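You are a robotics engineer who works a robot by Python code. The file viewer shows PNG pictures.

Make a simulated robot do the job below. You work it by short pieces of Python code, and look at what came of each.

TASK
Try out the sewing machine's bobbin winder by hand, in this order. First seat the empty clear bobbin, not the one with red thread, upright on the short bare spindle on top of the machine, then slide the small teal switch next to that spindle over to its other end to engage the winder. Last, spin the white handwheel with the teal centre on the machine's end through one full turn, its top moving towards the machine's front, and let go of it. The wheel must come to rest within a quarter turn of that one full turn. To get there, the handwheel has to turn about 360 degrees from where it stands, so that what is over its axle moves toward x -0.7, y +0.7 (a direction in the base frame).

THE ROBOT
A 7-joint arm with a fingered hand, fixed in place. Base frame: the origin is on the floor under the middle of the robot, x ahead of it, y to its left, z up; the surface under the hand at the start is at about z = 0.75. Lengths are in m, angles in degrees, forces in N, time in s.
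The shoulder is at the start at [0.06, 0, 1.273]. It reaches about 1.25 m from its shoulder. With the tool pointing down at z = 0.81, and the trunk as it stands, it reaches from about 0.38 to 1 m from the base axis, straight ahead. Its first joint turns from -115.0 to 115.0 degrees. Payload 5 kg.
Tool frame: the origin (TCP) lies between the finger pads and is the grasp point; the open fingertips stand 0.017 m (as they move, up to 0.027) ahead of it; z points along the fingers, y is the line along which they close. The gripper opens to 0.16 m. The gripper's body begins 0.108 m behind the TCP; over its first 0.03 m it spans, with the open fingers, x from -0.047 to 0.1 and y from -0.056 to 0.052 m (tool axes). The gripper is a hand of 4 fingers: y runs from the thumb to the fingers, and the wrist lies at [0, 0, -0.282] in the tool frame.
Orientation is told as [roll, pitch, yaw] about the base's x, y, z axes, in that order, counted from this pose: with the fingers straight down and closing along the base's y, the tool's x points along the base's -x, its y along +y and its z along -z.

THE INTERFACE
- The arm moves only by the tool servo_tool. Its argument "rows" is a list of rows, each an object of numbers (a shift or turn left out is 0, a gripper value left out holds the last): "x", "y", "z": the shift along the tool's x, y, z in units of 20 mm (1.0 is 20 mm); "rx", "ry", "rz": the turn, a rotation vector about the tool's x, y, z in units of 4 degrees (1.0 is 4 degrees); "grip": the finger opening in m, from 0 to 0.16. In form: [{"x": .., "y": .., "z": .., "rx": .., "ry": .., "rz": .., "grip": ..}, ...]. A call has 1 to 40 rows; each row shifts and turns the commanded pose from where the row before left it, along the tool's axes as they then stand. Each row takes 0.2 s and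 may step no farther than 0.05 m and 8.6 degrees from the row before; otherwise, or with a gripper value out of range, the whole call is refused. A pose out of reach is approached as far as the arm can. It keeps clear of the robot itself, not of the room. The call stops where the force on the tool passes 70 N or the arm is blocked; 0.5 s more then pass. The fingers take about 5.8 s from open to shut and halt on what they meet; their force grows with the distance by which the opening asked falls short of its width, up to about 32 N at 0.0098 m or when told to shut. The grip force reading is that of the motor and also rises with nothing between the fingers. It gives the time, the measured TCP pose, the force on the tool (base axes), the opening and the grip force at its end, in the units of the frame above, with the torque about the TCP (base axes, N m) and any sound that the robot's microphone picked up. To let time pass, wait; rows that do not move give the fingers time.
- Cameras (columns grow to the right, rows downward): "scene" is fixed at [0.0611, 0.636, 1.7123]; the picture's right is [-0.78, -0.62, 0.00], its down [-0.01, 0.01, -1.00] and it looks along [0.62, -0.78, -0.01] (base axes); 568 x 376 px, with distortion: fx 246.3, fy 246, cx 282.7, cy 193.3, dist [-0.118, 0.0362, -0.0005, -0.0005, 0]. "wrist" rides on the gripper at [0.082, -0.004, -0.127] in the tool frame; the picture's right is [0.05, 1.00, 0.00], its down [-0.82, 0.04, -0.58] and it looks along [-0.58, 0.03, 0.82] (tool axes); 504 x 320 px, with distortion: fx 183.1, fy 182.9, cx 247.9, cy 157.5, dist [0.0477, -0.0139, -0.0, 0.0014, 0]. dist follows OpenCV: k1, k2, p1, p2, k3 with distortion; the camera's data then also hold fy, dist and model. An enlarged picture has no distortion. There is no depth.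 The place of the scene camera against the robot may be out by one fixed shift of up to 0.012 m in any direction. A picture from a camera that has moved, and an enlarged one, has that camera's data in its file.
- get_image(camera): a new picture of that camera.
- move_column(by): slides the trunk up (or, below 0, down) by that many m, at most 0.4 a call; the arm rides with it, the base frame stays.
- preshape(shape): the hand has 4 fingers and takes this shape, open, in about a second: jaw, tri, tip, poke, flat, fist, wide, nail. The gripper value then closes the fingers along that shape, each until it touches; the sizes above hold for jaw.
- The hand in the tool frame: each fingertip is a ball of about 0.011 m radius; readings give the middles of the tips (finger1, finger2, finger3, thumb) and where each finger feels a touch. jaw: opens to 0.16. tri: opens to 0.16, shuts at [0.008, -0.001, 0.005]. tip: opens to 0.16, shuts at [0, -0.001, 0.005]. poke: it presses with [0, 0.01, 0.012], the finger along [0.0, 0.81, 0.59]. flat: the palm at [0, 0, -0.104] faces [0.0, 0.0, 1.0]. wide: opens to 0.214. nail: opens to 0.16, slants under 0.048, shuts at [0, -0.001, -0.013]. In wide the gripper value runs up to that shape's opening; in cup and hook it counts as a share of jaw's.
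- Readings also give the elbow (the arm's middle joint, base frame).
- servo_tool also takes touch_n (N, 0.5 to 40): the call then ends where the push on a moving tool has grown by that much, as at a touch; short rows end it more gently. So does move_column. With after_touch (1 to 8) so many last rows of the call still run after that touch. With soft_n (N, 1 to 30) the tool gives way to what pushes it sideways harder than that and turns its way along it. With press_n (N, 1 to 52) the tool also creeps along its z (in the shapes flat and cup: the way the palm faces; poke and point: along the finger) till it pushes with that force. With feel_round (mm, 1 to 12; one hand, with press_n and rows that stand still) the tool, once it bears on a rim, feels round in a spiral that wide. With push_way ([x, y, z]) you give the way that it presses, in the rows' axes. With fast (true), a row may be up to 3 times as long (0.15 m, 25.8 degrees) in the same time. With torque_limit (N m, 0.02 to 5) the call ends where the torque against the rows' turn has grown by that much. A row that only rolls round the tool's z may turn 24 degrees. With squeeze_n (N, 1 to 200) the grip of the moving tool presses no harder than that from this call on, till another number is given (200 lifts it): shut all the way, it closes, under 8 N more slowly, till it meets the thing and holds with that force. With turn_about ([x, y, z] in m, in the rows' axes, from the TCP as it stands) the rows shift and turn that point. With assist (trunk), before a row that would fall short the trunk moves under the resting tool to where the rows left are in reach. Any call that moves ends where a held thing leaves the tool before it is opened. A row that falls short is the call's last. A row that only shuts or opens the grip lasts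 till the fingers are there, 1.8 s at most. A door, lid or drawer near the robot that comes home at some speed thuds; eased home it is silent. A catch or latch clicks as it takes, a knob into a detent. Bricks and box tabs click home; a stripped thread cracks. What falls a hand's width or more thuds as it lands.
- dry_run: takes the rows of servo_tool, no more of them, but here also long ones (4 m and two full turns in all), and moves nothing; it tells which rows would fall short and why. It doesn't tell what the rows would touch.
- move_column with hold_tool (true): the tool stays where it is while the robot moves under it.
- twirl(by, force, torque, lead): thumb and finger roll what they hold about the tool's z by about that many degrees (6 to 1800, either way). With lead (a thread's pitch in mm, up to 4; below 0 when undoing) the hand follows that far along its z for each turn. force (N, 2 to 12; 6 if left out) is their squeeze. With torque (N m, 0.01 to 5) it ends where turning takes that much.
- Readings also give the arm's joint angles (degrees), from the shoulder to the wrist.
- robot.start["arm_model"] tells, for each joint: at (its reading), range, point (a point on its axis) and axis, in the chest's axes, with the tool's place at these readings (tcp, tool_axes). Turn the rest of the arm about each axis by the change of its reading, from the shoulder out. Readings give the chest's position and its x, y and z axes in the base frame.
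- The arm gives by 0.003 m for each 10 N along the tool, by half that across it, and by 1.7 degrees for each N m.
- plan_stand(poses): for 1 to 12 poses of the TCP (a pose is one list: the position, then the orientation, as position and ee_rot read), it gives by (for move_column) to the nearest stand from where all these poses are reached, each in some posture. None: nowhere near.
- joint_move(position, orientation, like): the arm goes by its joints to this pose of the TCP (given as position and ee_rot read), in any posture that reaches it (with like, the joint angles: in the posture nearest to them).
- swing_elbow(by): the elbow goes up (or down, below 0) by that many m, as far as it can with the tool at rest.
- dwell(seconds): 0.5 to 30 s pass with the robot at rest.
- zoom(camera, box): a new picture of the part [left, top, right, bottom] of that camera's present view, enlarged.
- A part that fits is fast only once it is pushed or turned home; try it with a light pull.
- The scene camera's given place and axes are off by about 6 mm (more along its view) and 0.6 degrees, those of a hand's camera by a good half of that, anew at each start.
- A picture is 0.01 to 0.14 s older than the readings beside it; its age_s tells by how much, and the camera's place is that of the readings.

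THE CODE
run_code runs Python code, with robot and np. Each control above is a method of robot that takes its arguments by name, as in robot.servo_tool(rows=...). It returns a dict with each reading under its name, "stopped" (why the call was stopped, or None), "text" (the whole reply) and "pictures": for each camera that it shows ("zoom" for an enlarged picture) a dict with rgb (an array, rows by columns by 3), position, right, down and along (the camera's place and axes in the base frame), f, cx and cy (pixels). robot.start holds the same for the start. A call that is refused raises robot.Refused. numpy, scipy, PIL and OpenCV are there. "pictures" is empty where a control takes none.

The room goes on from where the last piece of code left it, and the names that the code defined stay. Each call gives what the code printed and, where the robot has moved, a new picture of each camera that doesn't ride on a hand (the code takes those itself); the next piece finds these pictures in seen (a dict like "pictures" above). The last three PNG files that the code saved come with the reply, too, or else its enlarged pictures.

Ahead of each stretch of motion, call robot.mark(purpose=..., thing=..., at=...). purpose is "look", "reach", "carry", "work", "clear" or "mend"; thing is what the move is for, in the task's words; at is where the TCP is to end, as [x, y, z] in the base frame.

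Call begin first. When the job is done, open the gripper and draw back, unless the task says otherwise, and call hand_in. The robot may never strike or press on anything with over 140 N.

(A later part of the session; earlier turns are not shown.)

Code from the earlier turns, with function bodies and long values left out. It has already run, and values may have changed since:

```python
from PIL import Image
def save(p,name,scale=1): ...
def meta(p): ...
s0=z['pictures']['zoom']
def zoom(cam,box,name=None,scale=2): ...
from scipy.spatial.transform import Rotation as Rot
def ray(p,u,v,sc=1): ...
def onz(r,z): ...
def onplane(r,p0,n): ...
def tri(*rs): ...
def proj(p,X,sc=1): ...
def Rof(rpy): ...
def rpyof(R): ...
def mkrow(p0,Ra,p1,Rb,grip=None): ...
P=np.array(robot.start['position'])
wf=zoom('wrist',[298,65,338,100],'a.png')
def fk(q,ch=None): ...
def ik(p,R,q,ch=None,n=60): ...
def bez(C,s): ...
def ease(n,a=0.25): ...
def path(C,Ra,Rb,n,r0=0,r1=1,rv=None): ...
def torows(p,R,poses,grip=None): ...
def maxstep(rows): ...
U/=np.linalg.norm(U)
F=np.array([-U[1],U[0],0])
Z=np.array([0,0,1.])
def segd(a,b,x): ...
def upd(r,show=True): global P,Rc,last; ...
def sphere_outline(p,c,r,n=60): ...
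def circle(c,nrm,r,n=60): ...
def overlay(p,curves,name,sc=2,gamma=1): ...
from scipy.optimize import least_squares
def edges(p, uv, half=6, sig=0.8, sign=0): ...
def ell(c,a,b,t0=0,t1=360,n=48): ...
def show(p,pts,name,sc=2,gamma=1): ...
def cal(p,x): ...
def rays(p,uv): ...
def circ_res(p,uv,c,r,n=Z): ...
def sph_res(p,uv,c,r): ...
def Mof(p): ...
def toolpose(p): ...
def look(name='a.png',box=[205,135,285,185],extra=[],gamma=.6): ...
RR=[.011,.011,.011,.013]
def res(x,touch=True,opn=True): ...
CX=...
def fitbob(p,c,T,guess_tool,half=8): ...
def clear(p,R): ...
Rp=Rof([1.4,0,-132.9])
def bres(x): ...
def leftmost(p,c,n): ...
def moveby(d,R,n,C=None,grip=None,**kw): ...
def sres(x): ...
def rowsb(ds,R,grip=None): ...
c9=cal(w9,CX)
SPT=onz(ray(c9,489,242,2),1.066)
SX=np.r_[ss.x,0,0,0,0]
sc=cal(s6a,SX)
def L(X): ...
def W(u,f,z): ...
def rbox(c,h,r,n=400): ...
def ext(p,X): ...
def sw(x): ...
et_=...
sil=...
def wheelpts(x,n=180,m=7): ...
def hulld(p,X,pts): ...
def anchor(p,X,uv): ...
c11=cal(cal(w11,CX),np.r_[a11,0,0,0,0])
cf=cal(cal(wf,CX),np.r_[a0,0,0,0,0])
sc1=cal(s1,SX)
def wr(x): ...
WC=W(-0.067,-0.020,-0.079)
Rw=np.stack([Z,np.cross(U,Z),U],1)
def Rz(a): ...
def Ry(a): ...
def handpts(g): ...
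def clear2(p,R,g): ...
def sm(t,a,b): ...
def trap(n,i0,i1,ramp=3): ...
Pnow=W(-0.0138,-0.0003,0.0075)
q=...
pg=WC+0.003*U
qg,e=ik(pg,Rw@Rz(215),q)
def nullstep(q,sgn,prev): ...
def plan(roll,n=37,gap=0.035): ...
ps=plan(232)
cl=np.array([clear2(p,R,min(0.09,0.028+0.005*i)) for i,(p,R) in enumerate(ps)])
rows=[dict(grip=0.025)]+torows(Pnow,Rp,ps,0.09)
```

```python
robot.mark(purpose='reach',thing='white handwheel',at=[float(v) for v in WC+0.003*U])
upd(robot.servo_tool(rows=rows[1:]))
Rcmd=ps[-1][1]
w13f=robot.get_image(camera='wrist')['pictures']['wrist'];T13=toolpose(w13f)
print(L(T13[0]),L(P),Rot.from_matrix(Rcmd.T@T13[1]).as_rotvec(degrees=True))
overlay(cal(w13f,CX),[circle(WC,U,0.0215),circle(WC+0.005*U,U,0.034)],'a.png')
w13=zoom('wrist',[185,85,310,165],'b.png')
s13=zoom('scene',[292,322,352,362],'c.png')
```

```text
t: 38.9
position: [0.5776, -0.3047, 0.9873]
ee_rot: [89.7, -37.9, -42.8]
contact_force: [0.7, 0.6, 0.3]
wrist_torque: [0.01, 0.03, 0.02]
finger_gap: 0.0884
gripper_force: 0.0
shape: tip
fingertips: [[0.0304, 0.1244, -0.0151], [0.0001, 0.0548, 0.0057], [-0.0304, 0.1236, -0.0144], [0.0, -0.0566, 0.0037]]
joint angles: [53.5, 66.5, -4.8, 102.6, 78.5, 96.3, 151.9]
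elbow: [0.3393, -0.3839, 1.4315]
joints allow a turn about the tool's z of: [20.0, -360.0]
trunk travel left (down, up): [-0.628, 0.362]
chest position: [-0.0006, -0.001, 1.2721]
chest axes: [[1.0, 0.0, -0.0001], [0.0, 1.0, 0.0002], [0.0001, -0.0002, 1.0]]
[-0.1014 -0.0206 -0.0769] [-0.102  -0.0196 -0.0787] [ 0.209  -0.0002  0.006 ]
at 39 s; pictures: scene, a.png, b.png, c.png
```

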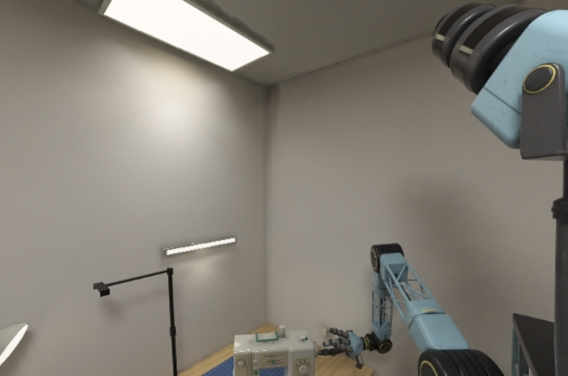

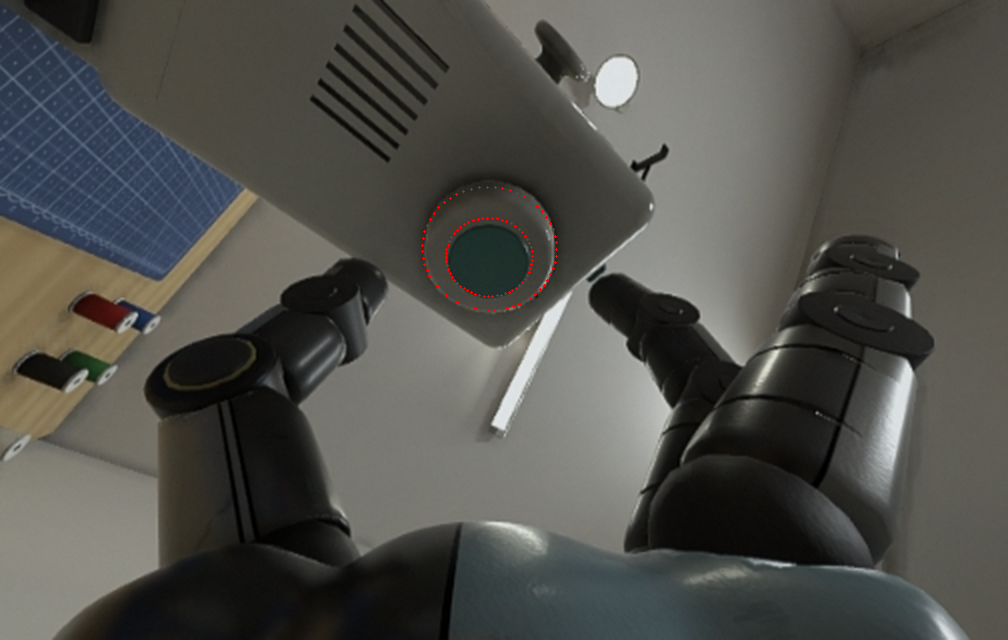

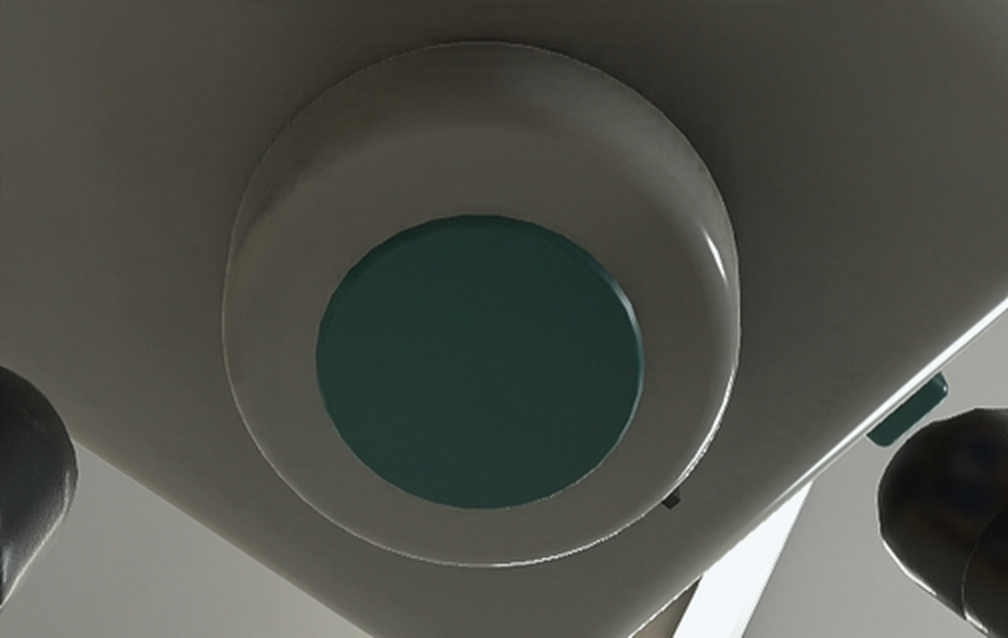

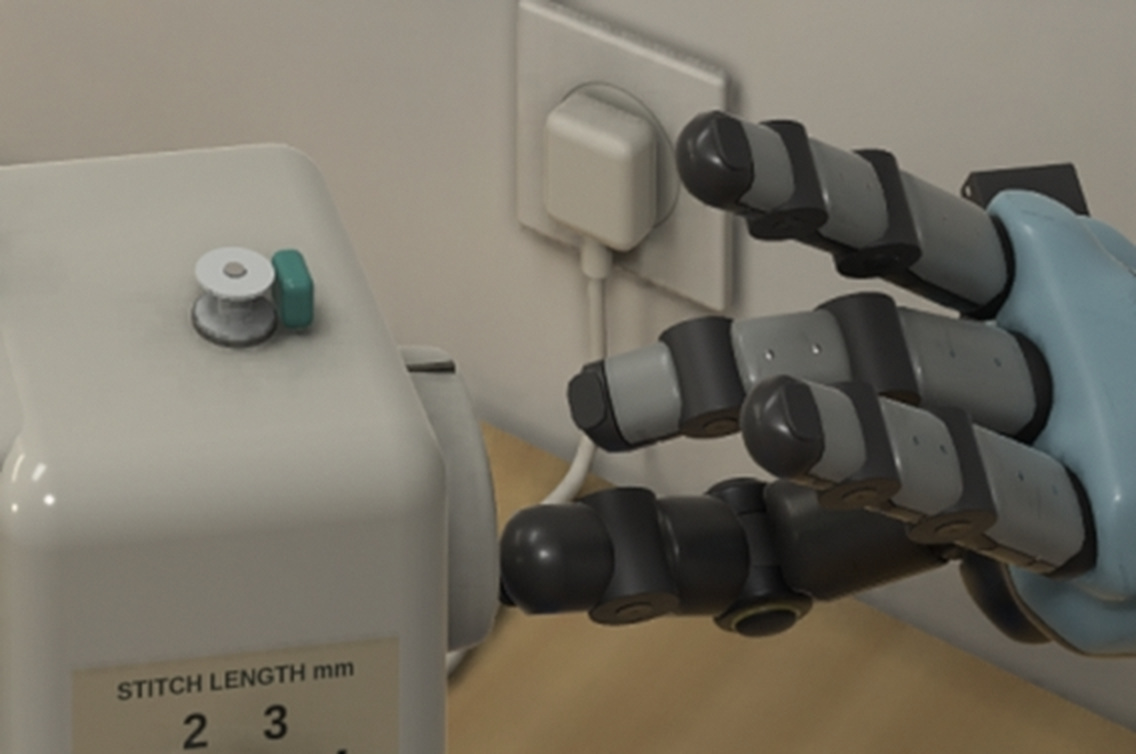

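```python
c13=cal(w13,CX)
e13,_=edges(w13,ell((240,180.5),82,73.5),3)
E13=(e13+.5)*2-.5;Ef=(et_+.5)*2-.5
sil13=np.array([(222,320),(232,390),(270,470),(340,533),(420,561),(490,568),(560,558),(620,533),(700,460),(733,380),(740,300),(733,235),(690,143),(620,80),(550,50),(480,41),(400,53),(310,103),(250,180),(231,245)],float)
def tealpts(u,t,f,z,r): return np.vstack([circle(W(u,f,z),U,r,180),circle(W(u-t,f,z),U,r,180)])
def wr2(x):
    x=x/1000;X=wheelpts(x[:6]);Tt=tealpts(x[0],x[7],x[2],x[3],x[6]);c=cal(c13,np.r_[x[8:11]-0.01,0,0,0])
    return np.r_[hulld(cf,X,sil)/3,hulld(c11,X,[(455,567),(500,590),(560,607),(620,617)])/2,hulld(sc1,X,[(880,492),(915,560),(940,640),(957,740)])/2,hulld(c,X,sil13)/1.5,hulld(cf,Tt,Ef)/1.5,hulld(c,Tt,E13),(x[8:11]-0.01)/0.0008]
s=least_squares(wr2,np.array([-67,-44,-20,-80,34,5.,21,1.5,10,10,10]),diff_step=1e-3,loss='soft_l1');print(s.x,s.cost);WH=s.x/1000
cc=cal(c13,np.r_[WH[8:11]-0.01,0,0,0]);Pt=T13[0]+(cc['position']-c13['position'])
WC=W(WH[0],WH[2],WH[3]);print('tool L',L(Pt),'wheel face centre in tool',T13[1].T@(WC-Pt))
# vents -> end face
c13f=cal(cal(w13f,CX),np.r_[WH[8:11]-0.01,0,0,0])
w13v=zoom('wrist',[140,0,240,90],'b.png');cv_=cal(cal(w13v,CX),np.r_[WH[8:11]-0.01,0,0,0])
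print('vent top front',tri(ray(cf,642,95,2),ray(c13f,447,71,2)),L(tri(ray(cf,642,95,2),ray(c13f,447,71,2))[0]))
print('vent top 2',L(tri(ray(cf,600,130,2),ray(c13f,437,87,2))[0]))
print('vent bottom rear',L(tri(ray(cf,335,252,2),ray(c13f,312,98,2))[0]))
overlay(cc,[tealpts(WH[0],WH[7],WH[2],WH[3],WH[6]),wheelpts(WH[:6],60,2)],'a.png',gamma=.7)
```

```text
[-69.0943 -42.1829 -20.2848 -79.1602  34.5916   7.8074  20.2942   1.2824
   9.6506   9.9183   5.8928] 80.69432092947926
tool L [-0.1046 -0.0189 -0.0788] wheel face centre in tool [-0.0008 -0.001   0.0356]
vent top front (array([ 0.5817, -0.2304,  0.9221]), [0.0003608783070272353, 0.00036087830702725456]) [-0.0448  0.0279 -0.1439]
vent top 2 [-0.0449  0.0202 -0.1439]
vent bottom rear [-0.0449 -0.02   -0.1831]
at 39 s; pictures: b.png, a.png
```

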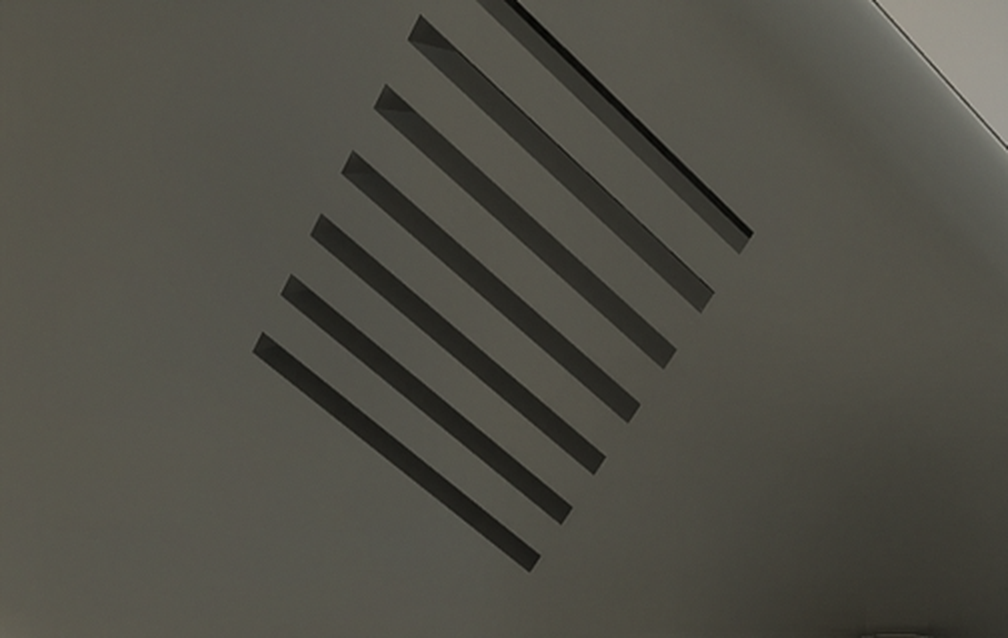

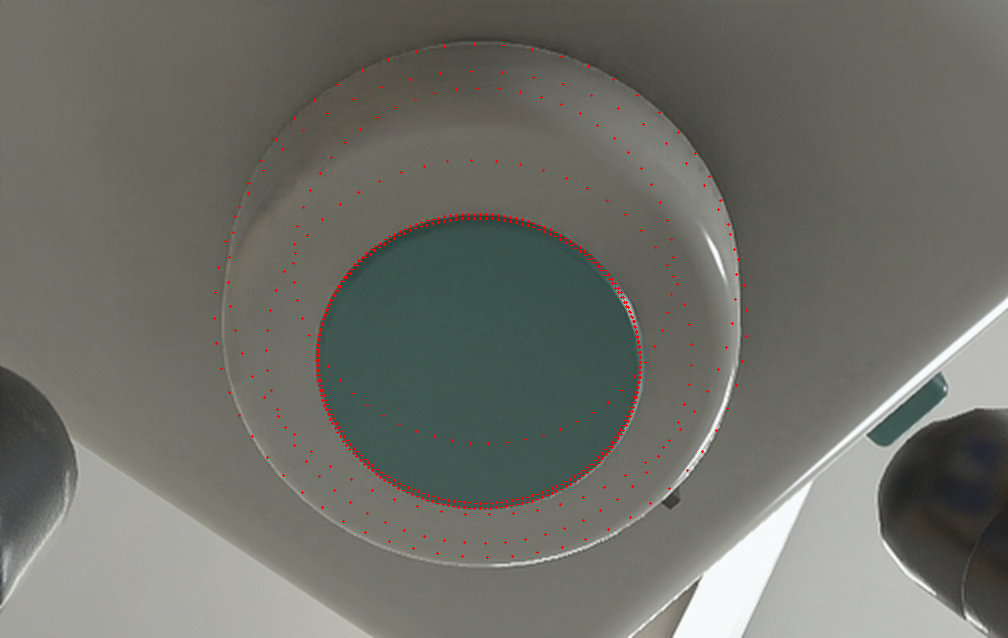

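```python
cf0=cal(wf,CX)
for nm,cfx in (('anch',cf),('raw',cf0)):
    def wr3(x):
        x=x/1000;Tt=tealpts(x[0],x[4],x[1],x[2],x[3])
        return np.r_[hulld(cfx,Tt,Ef),hulld(c13,Tt,E13)]
    s=least_squares(wr3,np.array([-67,-20,-80,20.5,2.]),diff_step=1e-3,loss='soft_l1');print(nm,s.x,s.cost,'in tool',T13[1].T@(W(*(s.x[:3]/1000))-T13[0]))
    print('   resid',s.fun[:48].mean(),s.fun[48:].mean())
    m=tri(ray(cfx,507,372,2),ray(c13,676,505,2));print('   mark',L(m[0]),m[1])
m=tri(ray(c9,651,549,2),ray(c13,676,505,2));print('mark 9-13',L(m[0]),m[1])
m=tri(ray(c9,651,549,2),ray(c13,676,505,2),ray(sc,828,657,2),ray(cf,507,372,2));print('mark all',L(m[0]),m[1])
def wr4(x):
    x=x/1000;return hulld(cf,tealpts(-.067,x[3],x[0],x[1],x[2]),Ef)
s4=least_squares(wr4,np.array([-20,-80,20.5,2.]),diff_step=1e-3,loss='soft_l1');print(s4.x,s4.cost)
x=s.x/1000
overlay(cf0,[tealpts(x[0],x[4],x[1],x[2],x[3])[::3]],'a.png');overlay(c13,[tealpts(x[0],x[4],x[1],x[2],x[3])[::3]],'b.png',gamma=.7)
print(L(fk(last['joint angles'],last['chest position'])[0]),L(P),L(T13[0]))
```

```text
anch [-69.1909 -20.3864 -78.4845  19.827    1.7009] 81.97872788555422 in tool [ 0.0011 -0.001   0.0322]
   resid -1.48635054457337 0.35395430354242424
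   mark [-0.0651 -0.0202 -0.0437] [0.0002300608044824257, 0.00023006080448257103]
raw [-67.6919 -20.9012 -77.9482  20.0112   1.6088] 118.08802966232011 in tool [ 0.0004 -0.0009  0.0337]
   resid -1.2203343636561061 0.25496095254731915
   mark [-0.0637 -0.0205 -0.0429] [0.0005406673028277839, 0.0005406673028279639]
mark 9-13 [-0.0651 -0.0202 -0.0439] [0.00027442925748274343, 0.0002744292574827574]
mark all [-0.0651 -0.0201 -0.0439] [0.00021035866720906166, 0.0003598304997016116, 0.00017993173701921883, 0.00021478680238305663]
[-19.8893 -84.7702  20.7116   1.0745] 34.713818570023996
[-0.1029 -0.0194 -0.0783] [-0.102  -0.0196 -0.0787] [-0.1014 -0.0206 -0.0769]
at 39 s; pictures: a.png, b.png
```

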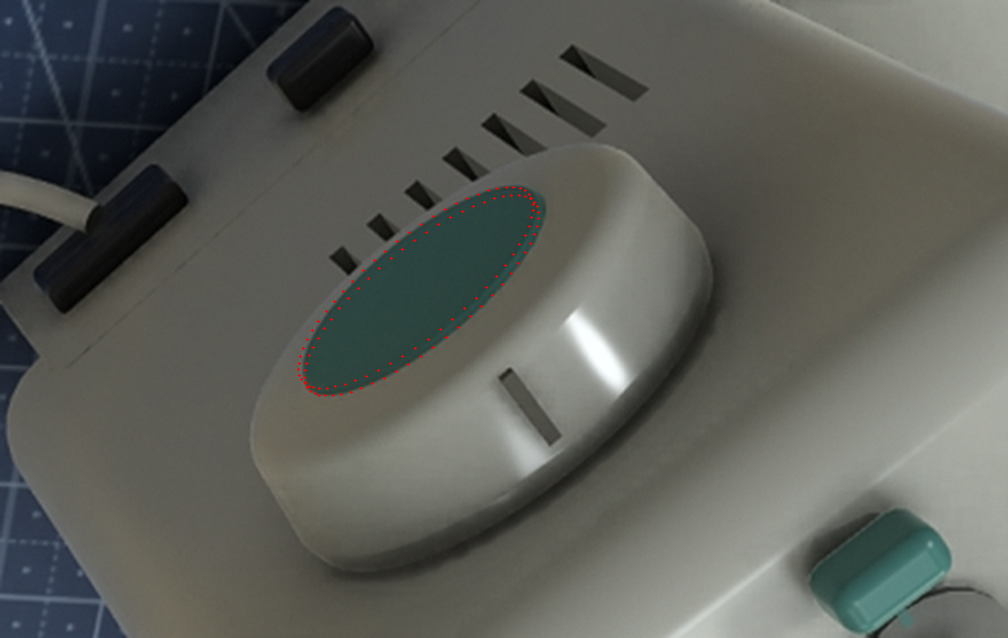

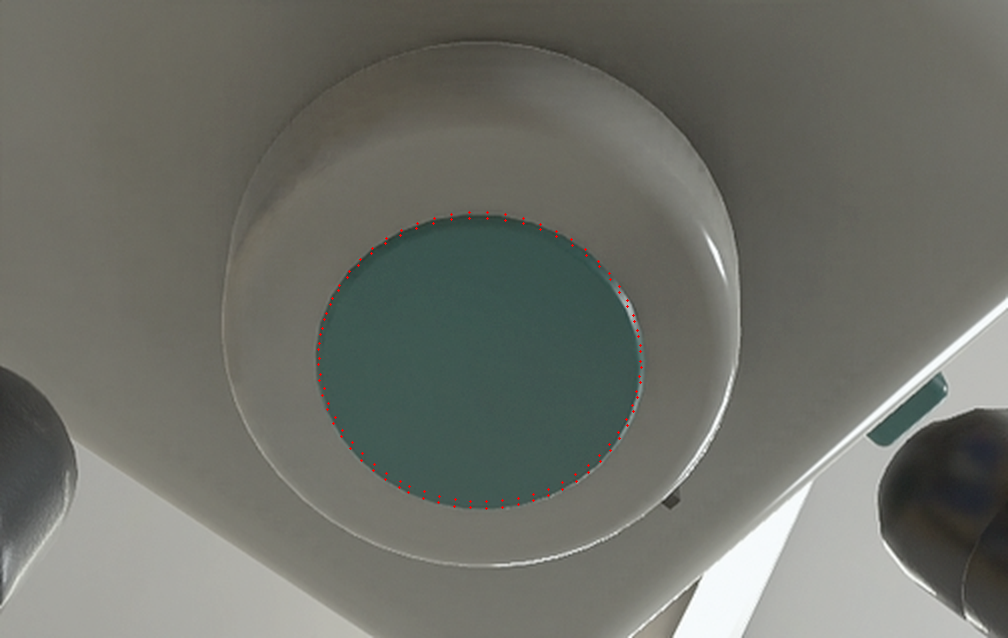

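```python
d=Rcmd@np.array([0.0002,-0.001,0.036])
R2c=Rcmd@Rz(16)
rows=torows(np.zeros(3),Rcmd,path([np.zeros(3),d],Rcmd,R2c,8),0.082)
upd(robot.servo_tool(rows=rows,touch_n=3))
Rcmd=R2c
w14=zoom('wrist',[175,95,315,190]);T14=toolpose(w14);c14=cal(w14,CX)
print(L(T14[0]),L(P),L(fk(last['joint angles'],last['chest position'])[0]))
e14,_=edges(w14,proj(c14,circle(T14[0]+T14[1]@[0,0,-0.003],U,0.0203,48)),7);E14=(e14+.5)*2-.5
show(w14,[e14],'a.png',gamma=.7)
for r_ in (0.0198,0.0202,0.0206):
    out=[]
    for c_,E_,T_ in ((c13,E13,T13),(c14,E14,T14)):
        s=least_squares(lambda x:hulld(c_,tealpts(x[0]/1000,0.0012,x[1]/1000,x[2]/1000,r_),E_),np.array([-68,-20,-79.]),diff_step=1e-3,loss='soft_l1')
        out.append(T_[1].T@(W(*(s.x/1000))-T_[0]))
    print(r_,out)
s14=zoom('scene',[300,335,345,368],'c.png')
```

```text
t: 41.0
position: [0.6022, -0.2788, 0.9865]
ee_rot: [90.0, -21.7, -42.8]
contact_force: [-0.7, -0.9, 0.3]
wrist_torque: [0.04, -0.04, 0.0]
finger_gap: 0.0808
gripper_force: 0.0
shape: tip
fingertips: [[0.0296, 0.123, -0.0131], [0.0001, 0.0507, 0.0062], [-0.0304, 0.1236, -0.0144], [0.0002, -0.0525, 0.0048]]
joint angles: [50.5, 66.5, -4.4, 103.5, 81.4, 95.6, 167.6]
elbow: [0.3595, -0.3692, 1.433]
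joints allow a turn about the tool's z of: [0.0, -360.0]
trunk travel left (down, up): [-0.628, 0.362]
chest position: [-0.0007, -0.001, 1.272]
chest axes: [[1.0, 0.0, 0.0], [0.0, 1.0, 0.0001], [0.0, -0.0001, 1.0]]
[-0.0666 -0.0187 -0.0784] [-0.0663 -0.02   -0.0795] [-0.0677 -0.0196 -0.0791]
0.0198 [array([ 0.0013, -0.001 ,  0.0315]), array([ 0.0004,  0.0001, -0.0024])]
0.0202 [array([-0.0004, -0.001 ,  0.0347]), array([-0.0013,  0.0001,  0.0002])]
0.0206 [array([-0.0021, -0.001 ,  0.038 ]), array([-0.003 ,  0.0001,  0.0027])]
at 41 s; pictures: scene, a.png, c.png
```

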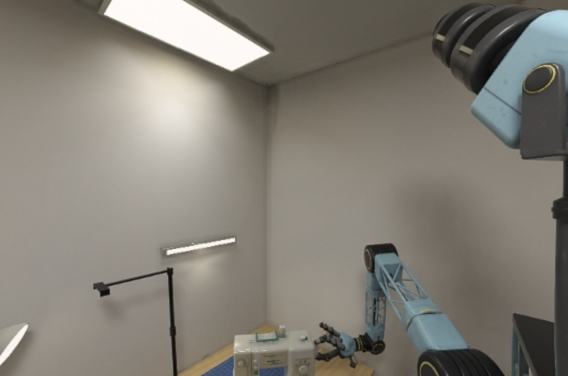

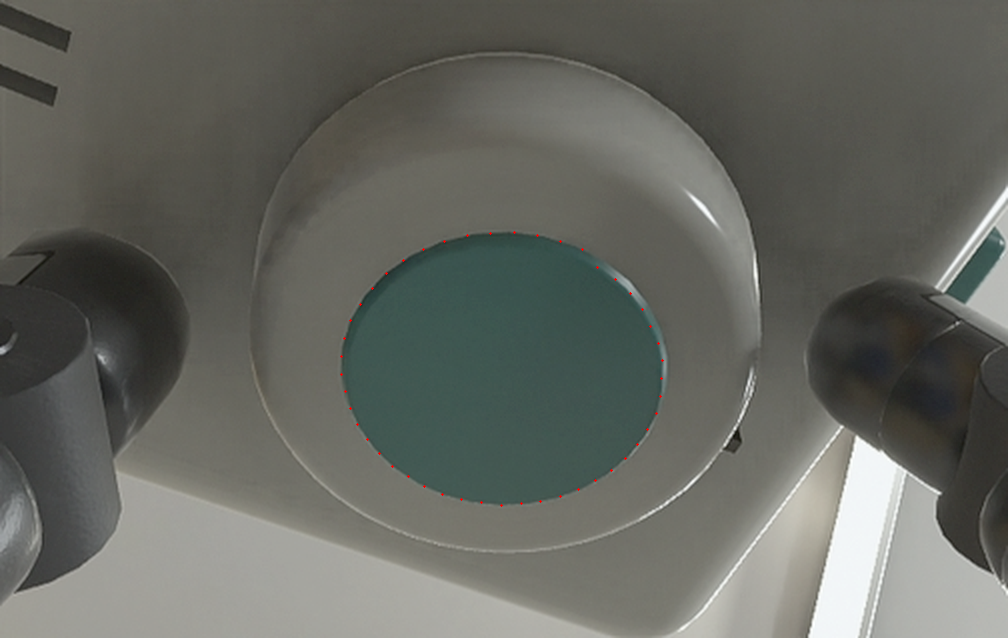

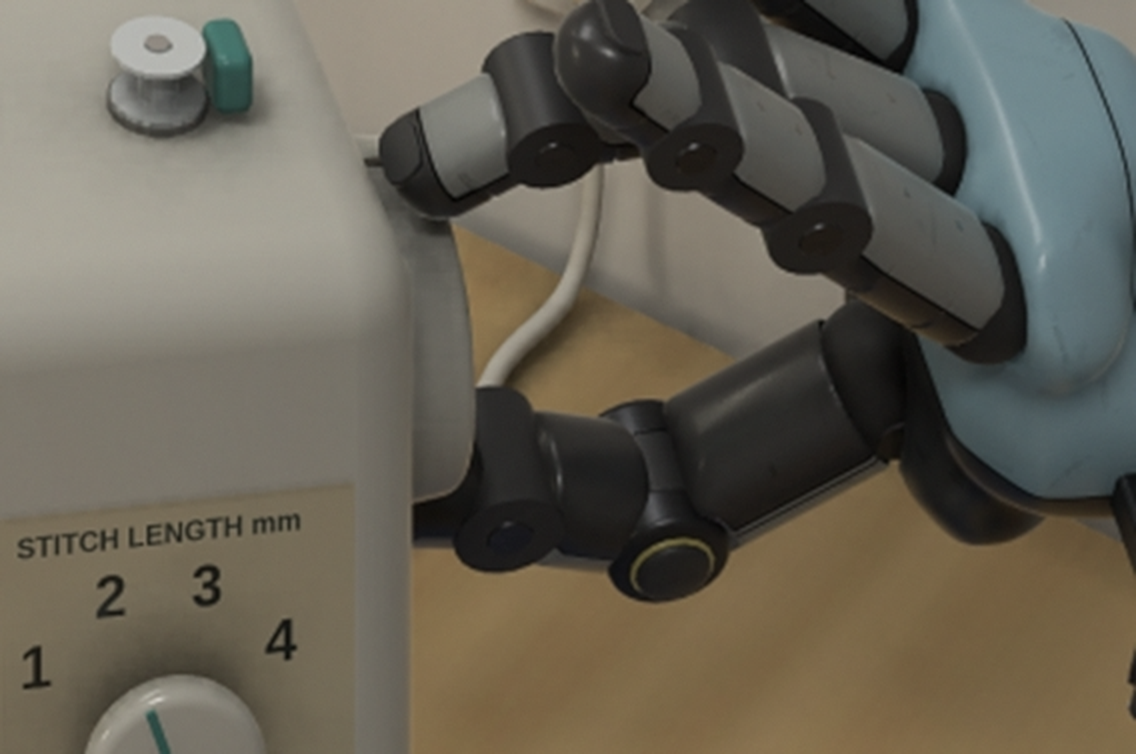

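```python
s14b=zoom('scene',[300,333,330,360])
sx=cal(s14b,SX);print(proj(sx,SPT,2))
Pm=W(-0.0669,-0.0194,-0.079);f=np.array(last['fingertips'])
overlay(sx,[sphere_outline(sx,Pm+Rcmd@f[i],RR[i]) for i in range(4)]+[circle(SPT,Z,.00265,12),circle(W(-.0645,-.02,-.0795),U,.034),circle(W(-.0685,-.02,-.0795),U,.030)],'a.png',gamma=.7)
sil14=np.array([(250,330),(262,400),(310,478),(400,533),(510,552),(620,532),(690,490),(745,415),(761,330),(752,230),(700,130),(610,69),(505,52),(400,72),(310,135),(260,235)],float)
sil14=(edges(w14,(sil14+.5)/2-.5,2)[0]+.5)*2-.5
for R_ in (0.033,0.034,0.035):
    def w5(x):
        x=x/1000;return np.r_[hulld(c14,wheelpts([x[0],x[1],x[2],x[3],R_,x[4]]),sil14),hulld(c14,tealpts(x[0],x[6],x[2],x[3],x[5]),E14),(x[6]-0.0012)/0.0003]
    s=least_squares(w5,np.array([-68,-45,-20,-79.,5,20.3,1.2]),diff_step=1e-2,loss='soft_l1')
    print(R_,s.x,round(s.cost,1),T14[1].T@(W(*(s.x[[0,2,3]]/1000))-T14[0]))
```

```text
[[254.3809 106.3357]]
0.033 [-71.5611 -44.5116 -16.6668 -79.1142   7.4007  19.3978   1.1846] 51.7 [ 0.0022  0.0001 -0.005 ]
0.034 [-67.759  -39.8664 -19.0042 -78.1424   7.6374  19.9892   1.2051] 51.7 [-0.0004  0.0001 -0.0012]
0.035 [-63.9565 -35.2189 -21.3422 -77.1704   7.8744  20.581    1.2248] 51.8 [-0.0029  0.0001  0.0026]
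at 41 s; pictures: a.png
```

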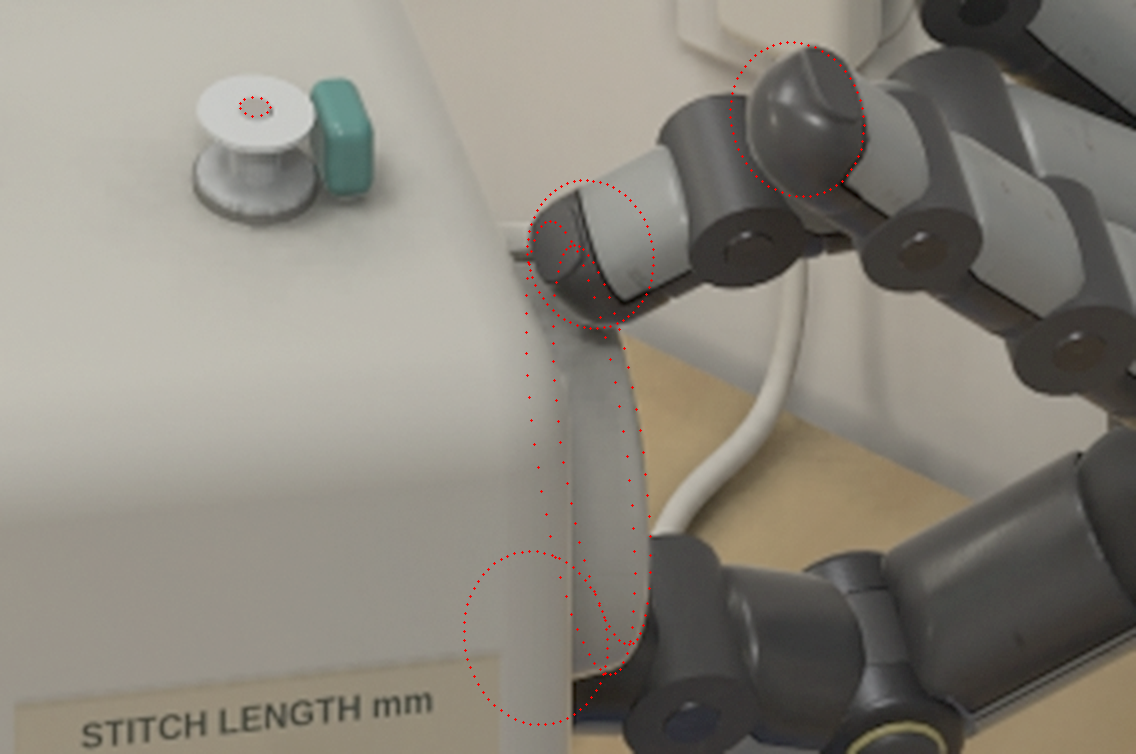

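```python
upd(robot.servo_tool(rows=[dict(x=-0.01,z=0.075,grip=0.076),dict(x=-0.01,z=0.075,grip=0.076)],touch_n=2.5,squeeze_n=12),False);print(last['stopped'],last['contact_force'])
if last['stopped'] is None:
    upd(robot.servo_tool(rows=[dict(grip=0.058),dict(grip=0.058)]))
w15=zoom('wrist',[175,95,315,190],'a.png');T15=toolpose(w15)
print(L(T15[0]),L(P),'force tool',Rcmd.T@np.array(last['contact_force']))
turn=[3,6,9]+[12]*26+[9,6,4,3,3,2,2,1];print(sum(turn),len(turn))
print(robot.dry_run(rows=[dict(rz=-a/4) for a in turn])['text'])
```

```text
None [0.4, 1.2, 0.3]
t: 43.7
position: [0.6034, -0.2758, 0.987]
ee_rot: [90.1, -21.7, -42.8]
contact_force: [-1.0, 0.8, -0.1]
mean force: [-0.03, 0.08, 0.92]
wrist_torque: [0.03, -0.06, 0.03]
finger_gap: 0.06
gripper_force: 6.6
shape: tip
fingertips: [[0.03, 0.1035, 0.0013], [-0.0003, 0.0414, 0.0061], [-0.0296, 0.1032, 0.001], [-0.0004, -0.0429, 0.0046]]
touch: [-, [-0.0013, 0.0334, 0.008], -, [0.0012, -0.033, 0.007]]
joint angles: [50.4, 66.5, -4.2, 103.5, 81.5, 95.5, 167.5]
elbow: [0.3595, -0.3706, 1.4355]
joints allow a turn about the tool's z of: [0.0, -360.0]
trunk travel left (down, up): [-0.628, 0.362]
chest position: [-0.0007, -0.001, 1.272]
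chest axes: [[1.0, 0.0, 0.0], [0.0, 1.0, 0.0002], [0.0, -0.0002, 1.0]]
[-0.0626 -0.0204 -0.0778] [-0.0633 -0.0189 -0.079 ] force tool [ 1.2217  0.3857 -0.0936]
360 37
every row is in reach
fingertips at the last pose, as now bent (base frame): [[0.556, -0.231, 1.072], [0.597, -0.262, 1.025], [0.597, -0.268, 1.094], [0.619, -0.285, 0.948]]
at 44 s; pictures: scene, a.png
```

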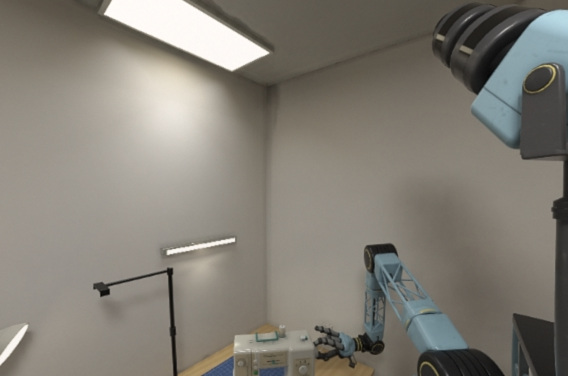

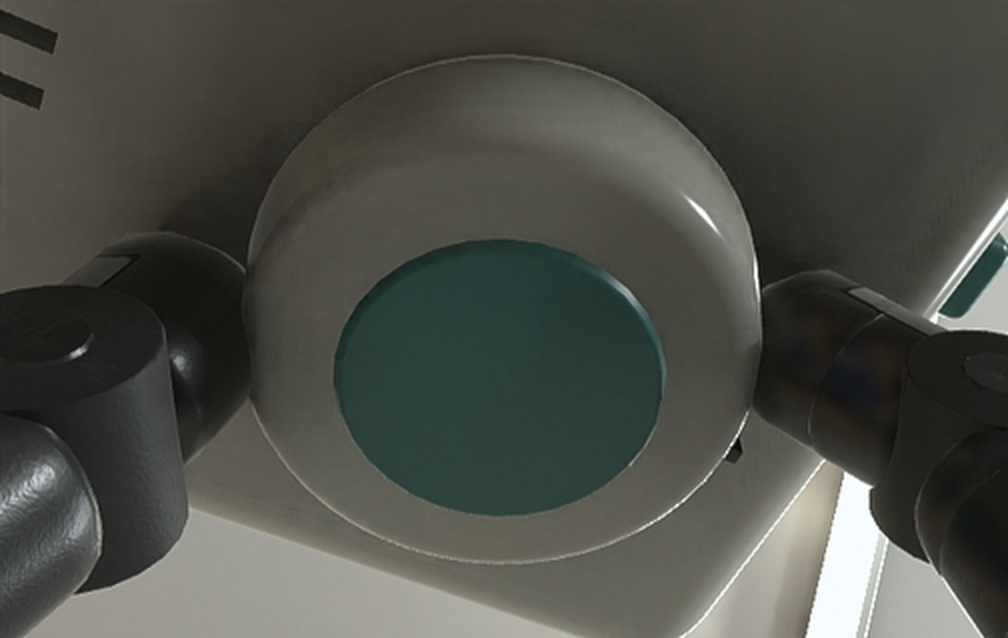

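```python
robot.mark(purpose='work',thing='white handwheel',at=[float(v) for v in P])
turn=[4,9]+[14]*11+[9,4];print(sum(turn))
upd(robot.servo_tool(rows=[dict(rz=-a/4,grip=0.055) for a in turn],squeeze_n=10,torque_limit=0.8))
print('force UFZ',np.array(last['contact_force'])@np.stack([U,F,Z],1),'torque',np.array(last['wrist_torque'])@np.stack([U,F,Z],1))
w16=zoom('wrist',[175,95,315,190],'a.png');T16=toolpose(w16);print(L(T16[0]),L(P))
s16=zoom('scene',[300,333,330,360],'b.png')
w16f=robot.get_image(camera='wrist')['pictures']['wrist'];save(w16f,'c.png',2)
```

```text
180
t: 47.1
position: [0.6037, -0.2763, 0.9867]
ee_rot: [-89.9, 22.0, 137.0]
contact_force: [1.1, -0.9, 1.0]
wrist_torque: [0.04, 0.04, 0.0]
finger_gap: 0.0597
gripper_force: 10.1
shape: tip
fingertips: [[0.0301, 0.0951, 0.0053], [0.0004, 0.0397, 0.0059], [-0.0304, 0.0959, 0.0051], [-0.0004, -0.0429, 0.0046]]
touch: [-, [-0.001, 0.0328, 0.0077], -, [0.0007, -0.0332, 0.0058]]
joint angles: [59.0, 66.6, 6.1, 103.6, 75.6, 86.9, -11.0]
elbow: [0.3084, -0.405, 1.4314]
joints allow a turn about the tool's z of: [180.0, -210.0]
trunk travel left (down, up): [-0.628, 0.362]
chest position: [-0.0004, -0.0012, 1.2734]
chest axes: [[1.0, 0.0, -0.0001], [0.0, 1.0, 0.0002], [0.0001, -0.0002, 1.0]]
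force UFZ [ 0.0883 -1.4185  1.    ] torque [ 0.0565 -0.0021  0.    ]
[-0.0631 -0.0193 -0.079 ] [-0.0634 -0.0194 -0.0793]
at 47 s; pictures: scene, a.png, b.png, c.png
```

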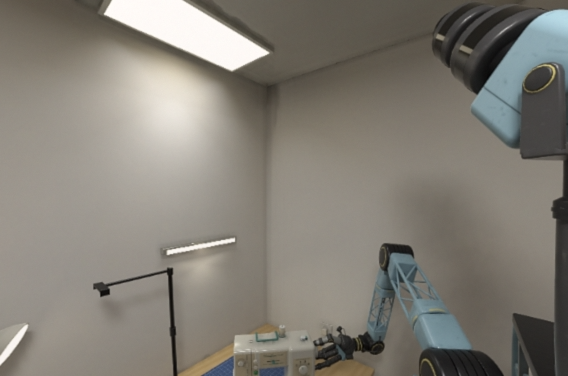

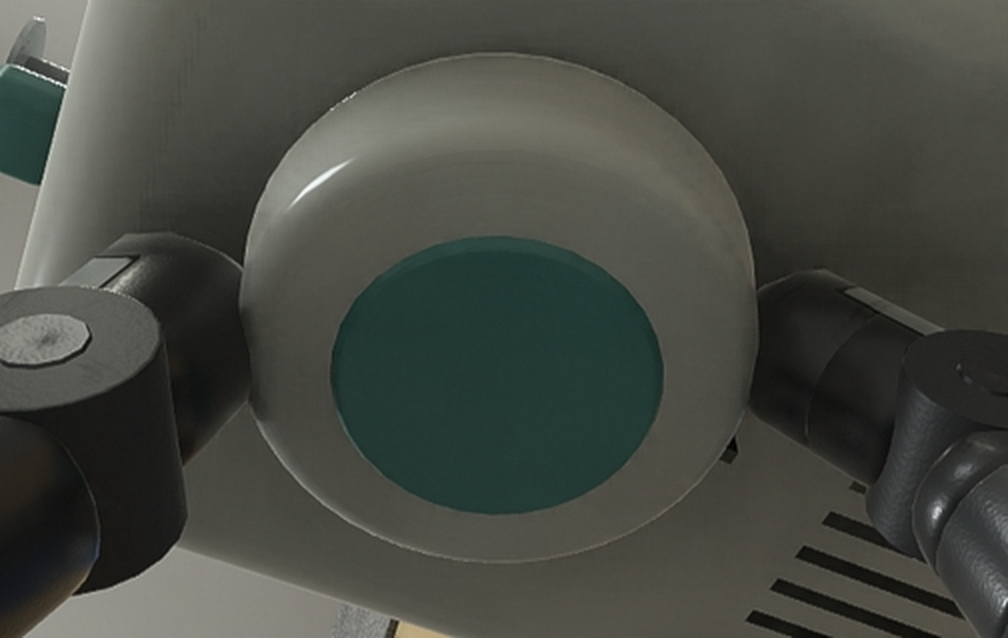

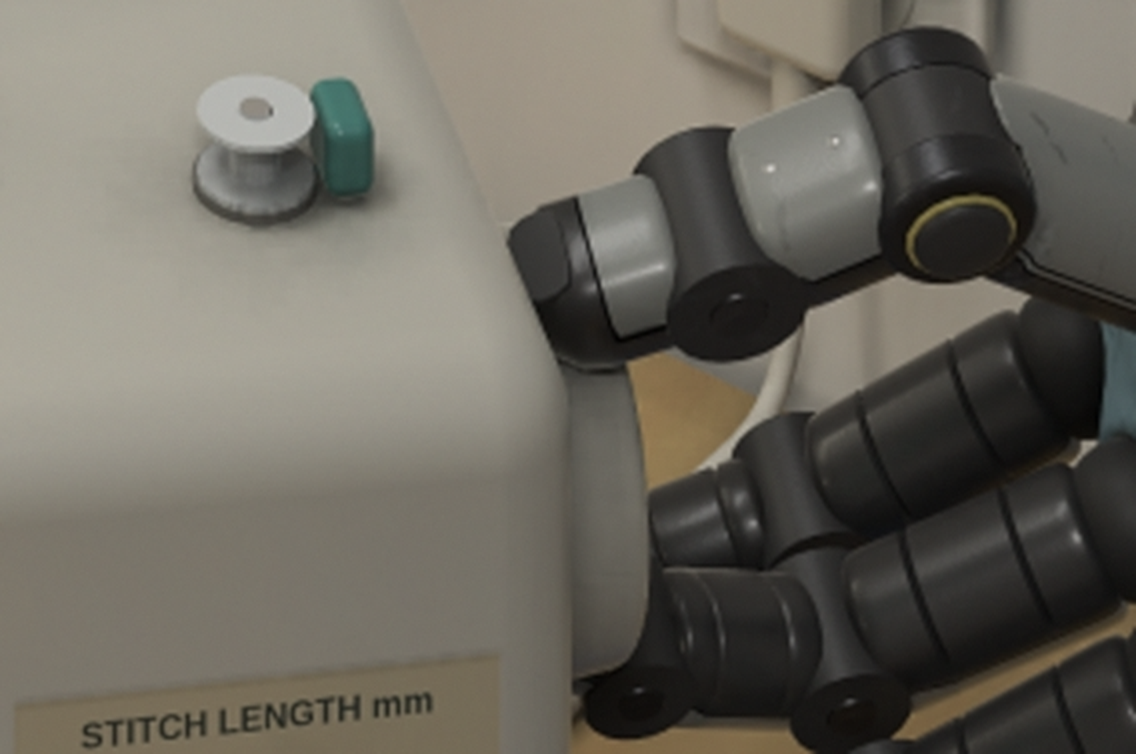

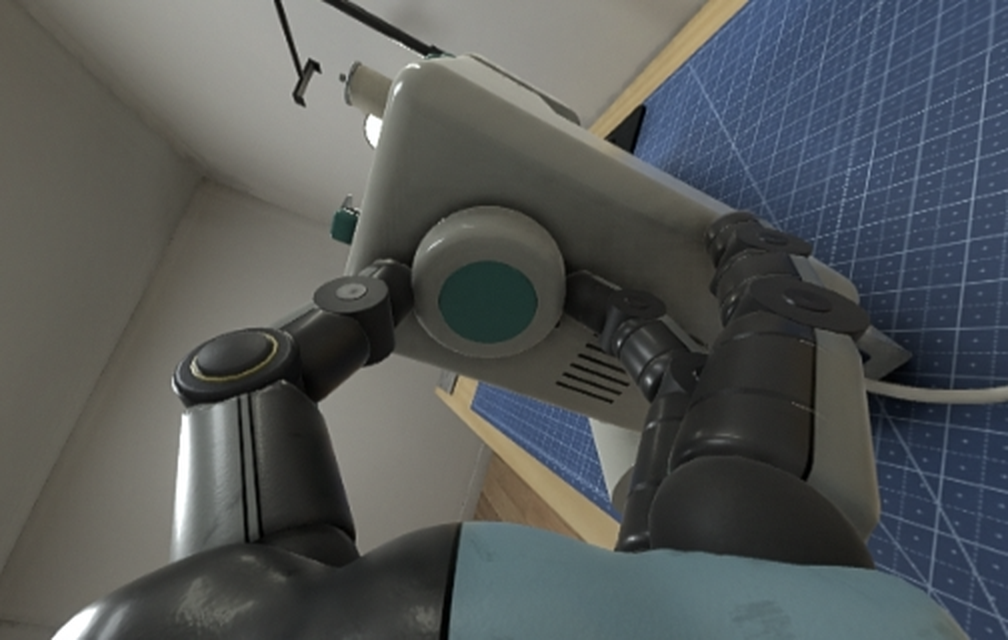

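```python
s16z=zoom('scene',[298,332,312,344])
turn=[4,9]+[13]*8+[11,9,7,6,5,4,4,3,3,3,2,2,2,2,1];print(sum(turn),len(turn))
rows=[dict(rz=-a/4) for a in turn]
dr=robot.dry_run(rows=rows)['text'];print(dr)
assert dr.startswith('every')
upd(robot.servo_tool(rows=rows,torque_limit=0.8))
print('force UFZ',np.array(last['contact_force'])@np.stack([U,F,Z],1),'torque',np.array(last['wrist_torque'])@np.stack([U,F,Z],1))
w17=zoom('wrist',[175,95,315,190],'a.png');T17=toolpose(w17);print(L(T17[0]),L(P),Rot.from_matrix(T15[1].T@T17[1]).as_rotvec(degrees=True))
s17=zoom('scene',[300,333,330,360],'b.png')
print(fk(last['joint angles'],last['chest position'])[2])
```

```text
181 25
every row is in reach
fingertips at the last pose, as now bent (base frame): [[0.56, -0.229, 1.063], [0.597, -0.262, 1.024], [0.601, -0.266, 1.087], [0.619, -0.285, 0.948]]
t: 52.5
position: [0.6032, -0.2762, 0.9866]
ee_rot: [89.6, -22.9, -42.7]
contact_force: [-0.5, -0.5, 3.5]
wrist_torque: [0.08, 0.02, -0.01]
finger_gap: 0.0597
gripper_force: 10.1
shape: tip
fingertips: [[0.0301, 0.0951, 0.0053], [0.0003, 0.0413, 0.0063], [-0.0303, 0.0945, 0.005], [0.0004, -0.0419, 0.0042]]
touch: [-, [-0.0008, 0.0337, 0.0075], -, [0.001, -0.0324, 0.0062]]
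joint angles: [90.5, 81.3, 45.3, 103.6, 41.7, 55.6, -172.0]
elbow: [0.0857, -0.4966, 1.3166]
joints allow a turn about the tool's z of: [360.0, -30.0]
trunk travel left (down, up): [-0.628, 0.362]
chest position: [0.0006, -0.0002, 1.2711]
chest axes: [[1.0, 0.0001, 0.0001], [-0.0001, 1.0, 0.0003], [-0.0001, -0.0003, 1.0]]
force UFZ [-0.7066  0.0265  3.5   ] torque [ 0.0691 -0.045  -0.01  ]
[-0.0643 -0.0196 -0.0779] [-0.0637 -0.019  -0.0794] [ 0.2846  0.322  -0.9917]
[[ 0.0605 -0.0001  1.1712]
 [ 0.0605 -0.0001  1.2712]
 [ 0.0593 -0.1481  1.2939]
 [ 0.0869 -0.4983  1.3167]
 [ 0.1958 -0.5229  1.2111]
 [ 0.4127 -0.4844  0.9882]
 [ 0.4602 -0.433   0.9878]]
at 53 s; pictures: scene, a.png, b.png
```

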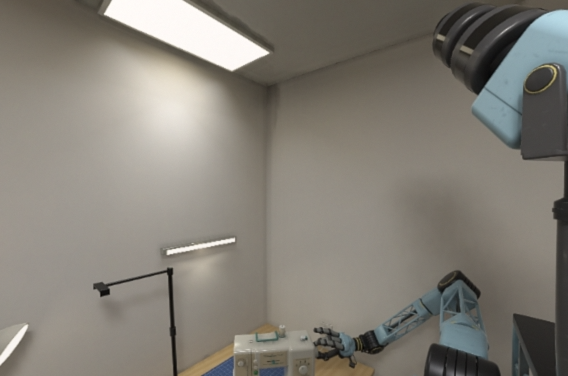

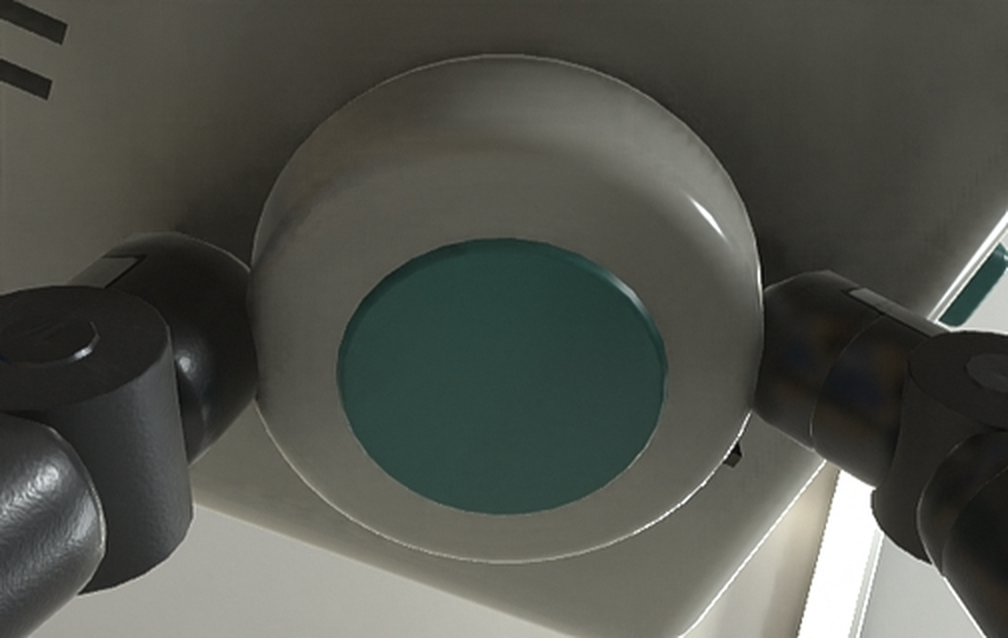

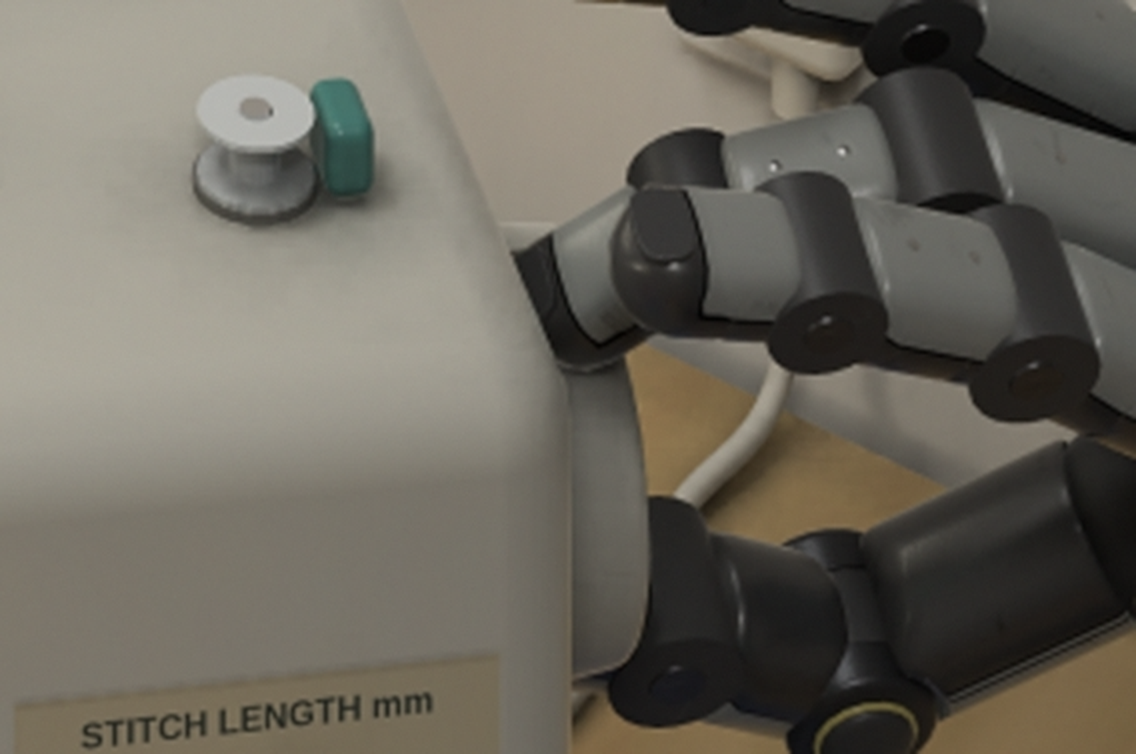

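```python
Rn=Rcmd@Rz(-1)
end=P-0.11*U+0.075*F+0.06*Z
ps=path([P,P-0.06*U,P-0.085*U+0.03*F+0.02*Z,end],Rn,Rn@Rz(25),11,r0=0.2)
q=np.array(last['joint angles'])
for p,R in ps:
    q,e=ik(p,R,q);print(clear2(p,R,0.085),q.round(0),fk(q)[2][3:6,1])
rows=[dict(grip=0.085)]+torows(P,Rn,ps,0.13)
dr=robot.dry_run(rows=rows)['text'];print(dr,maxstep(rows))
assert dr.startswith('every')
robot.mark(purpose='clear',thing='white handwheel',at=[float(v) for v in end])
upd(robot.servo_tool(rows=rows))
s18=zoom('scene',[292,328,326,356],'a.png')
w18f=robot.get_image(camera='wrist')['pictures']['wrist'];save(w18f,'b.png',2)
s19=zoom('scene',[215,300,335,376])
o=Image.new('RGB',(1136,377));o.paste(Image.fromarray(s0['rgb']),(0,0));o.paste(Image.fromarray(s19['rgb']),(568,0));o.save('c.png')
```

```text
[0.0066 0.0298 0.1204 0.0009 0.085 ] [  91.   82.   45.  104.   42.   56. -172.] [-0.4995 -0.5243 -0.4862]
[0.0197 0.0425 0.1333 0.003  0.076 ] [  92.   81.   45.  103.   41.   57. -172.] [-0.4994 -0.5272 -0.4952]
[0.0364 0.0588 0.15   0.0143 0.0659] [  93.   80.   44.  103.   40.   59. -171.] [-0.499  -0.5302 -0.5053]
[0.0523 0.0743 0.166  0.0279 0.0582] [  93.   79.   43.  104.   41.   60. -168.] [-0.4978 -0.5319 -0.5131]
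[0.0663 0.0884 0.1808 0.0408 0.0534] [  94.   78.   42.  105.   41.   62. -165.] [-0.496  -0.5322 -0.5178]
[0.0783 0.1008 0.1933 0.0523 0.0514] [  95.   76.   41.  106.   41.   63. -162.] [-0.4935 -0.5312 -0.5198]
[0.0884 0.1117 0.2039 0.0624 0.0516] [  96.   74.   40.  108.   42.   64. -160.] [-0.4903 -0.529  -0.5196]
[0.097  0.1222 0.2134 0.072  0.0532] [  97.   72.   39.  110.   42.   65. -157.] [-0.4865 -0.5259 -0.518 ]
[0.1045 0.1327 0.2223 0.0826 0.0557] [  98.   71.   39.  111.   43.   65. -154.] [-0.4821 -0.522  -0.5155]
[0.1099 0.1409 0.2288 0.0914 0.058 ] [  98.   69.   38.  113.   43.   66. -152.] [-0.4782 -0.5187 -0.5132]
[0.112  0.1439 0.2313 0.0948 0.0589] [  99.   69.   38.  113.   43.   66. -151.] [-0.4767 -0.5174 -0.5123]
every row is in reach
fingertips at the last pose, as now bent (base frame): [[0.459, -0.284, 1.144], [0.48, -0.303, 1.089], [0.502, -0.325, 1.141], [0.476, -0.302, 1.006]] (np.float64(0.017376945447492315), np.float64(3.451281706161737))
t: 56.3
position: [0.4742, -0.3069, 1.0464]
ee_rot: [90.0, 1.8, -43.1]
contact_force: [-0.3, -0.4, -1.5]
wrist_torque: [-0.01, 0.01, -0.02]
finger_gap: 0.1285
gripper_force: 0.0
shape: tip
fingertips: [[0.0301, 0.1216, -0.0129], [0.0, 0.0752, 0.0069], [-0.0306, 0.1247, -0.0141], [0.0006, -0.0781, 0.0044]]
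joint angles: [101.8, 71.0, 41.7, 113.1, 39.6, 63.8, -148.2]
elbow: [-0.0095, -0.4768, 1.4076]
joints allow a turn about the tool's z of: [350.0, -20.0]
trunk travel left (down, up): [-0.628, 0.362]
chest position: [-0.0013, -0.0003, 1.2735]
chest axes: [[1.0, 0.0, 0.0003], [0.0, 1.0, 0.0002], [-0.0003, -0.0002, 1.0]]
at 56 s; pictures: scene, a.png, b.png, c.png
```

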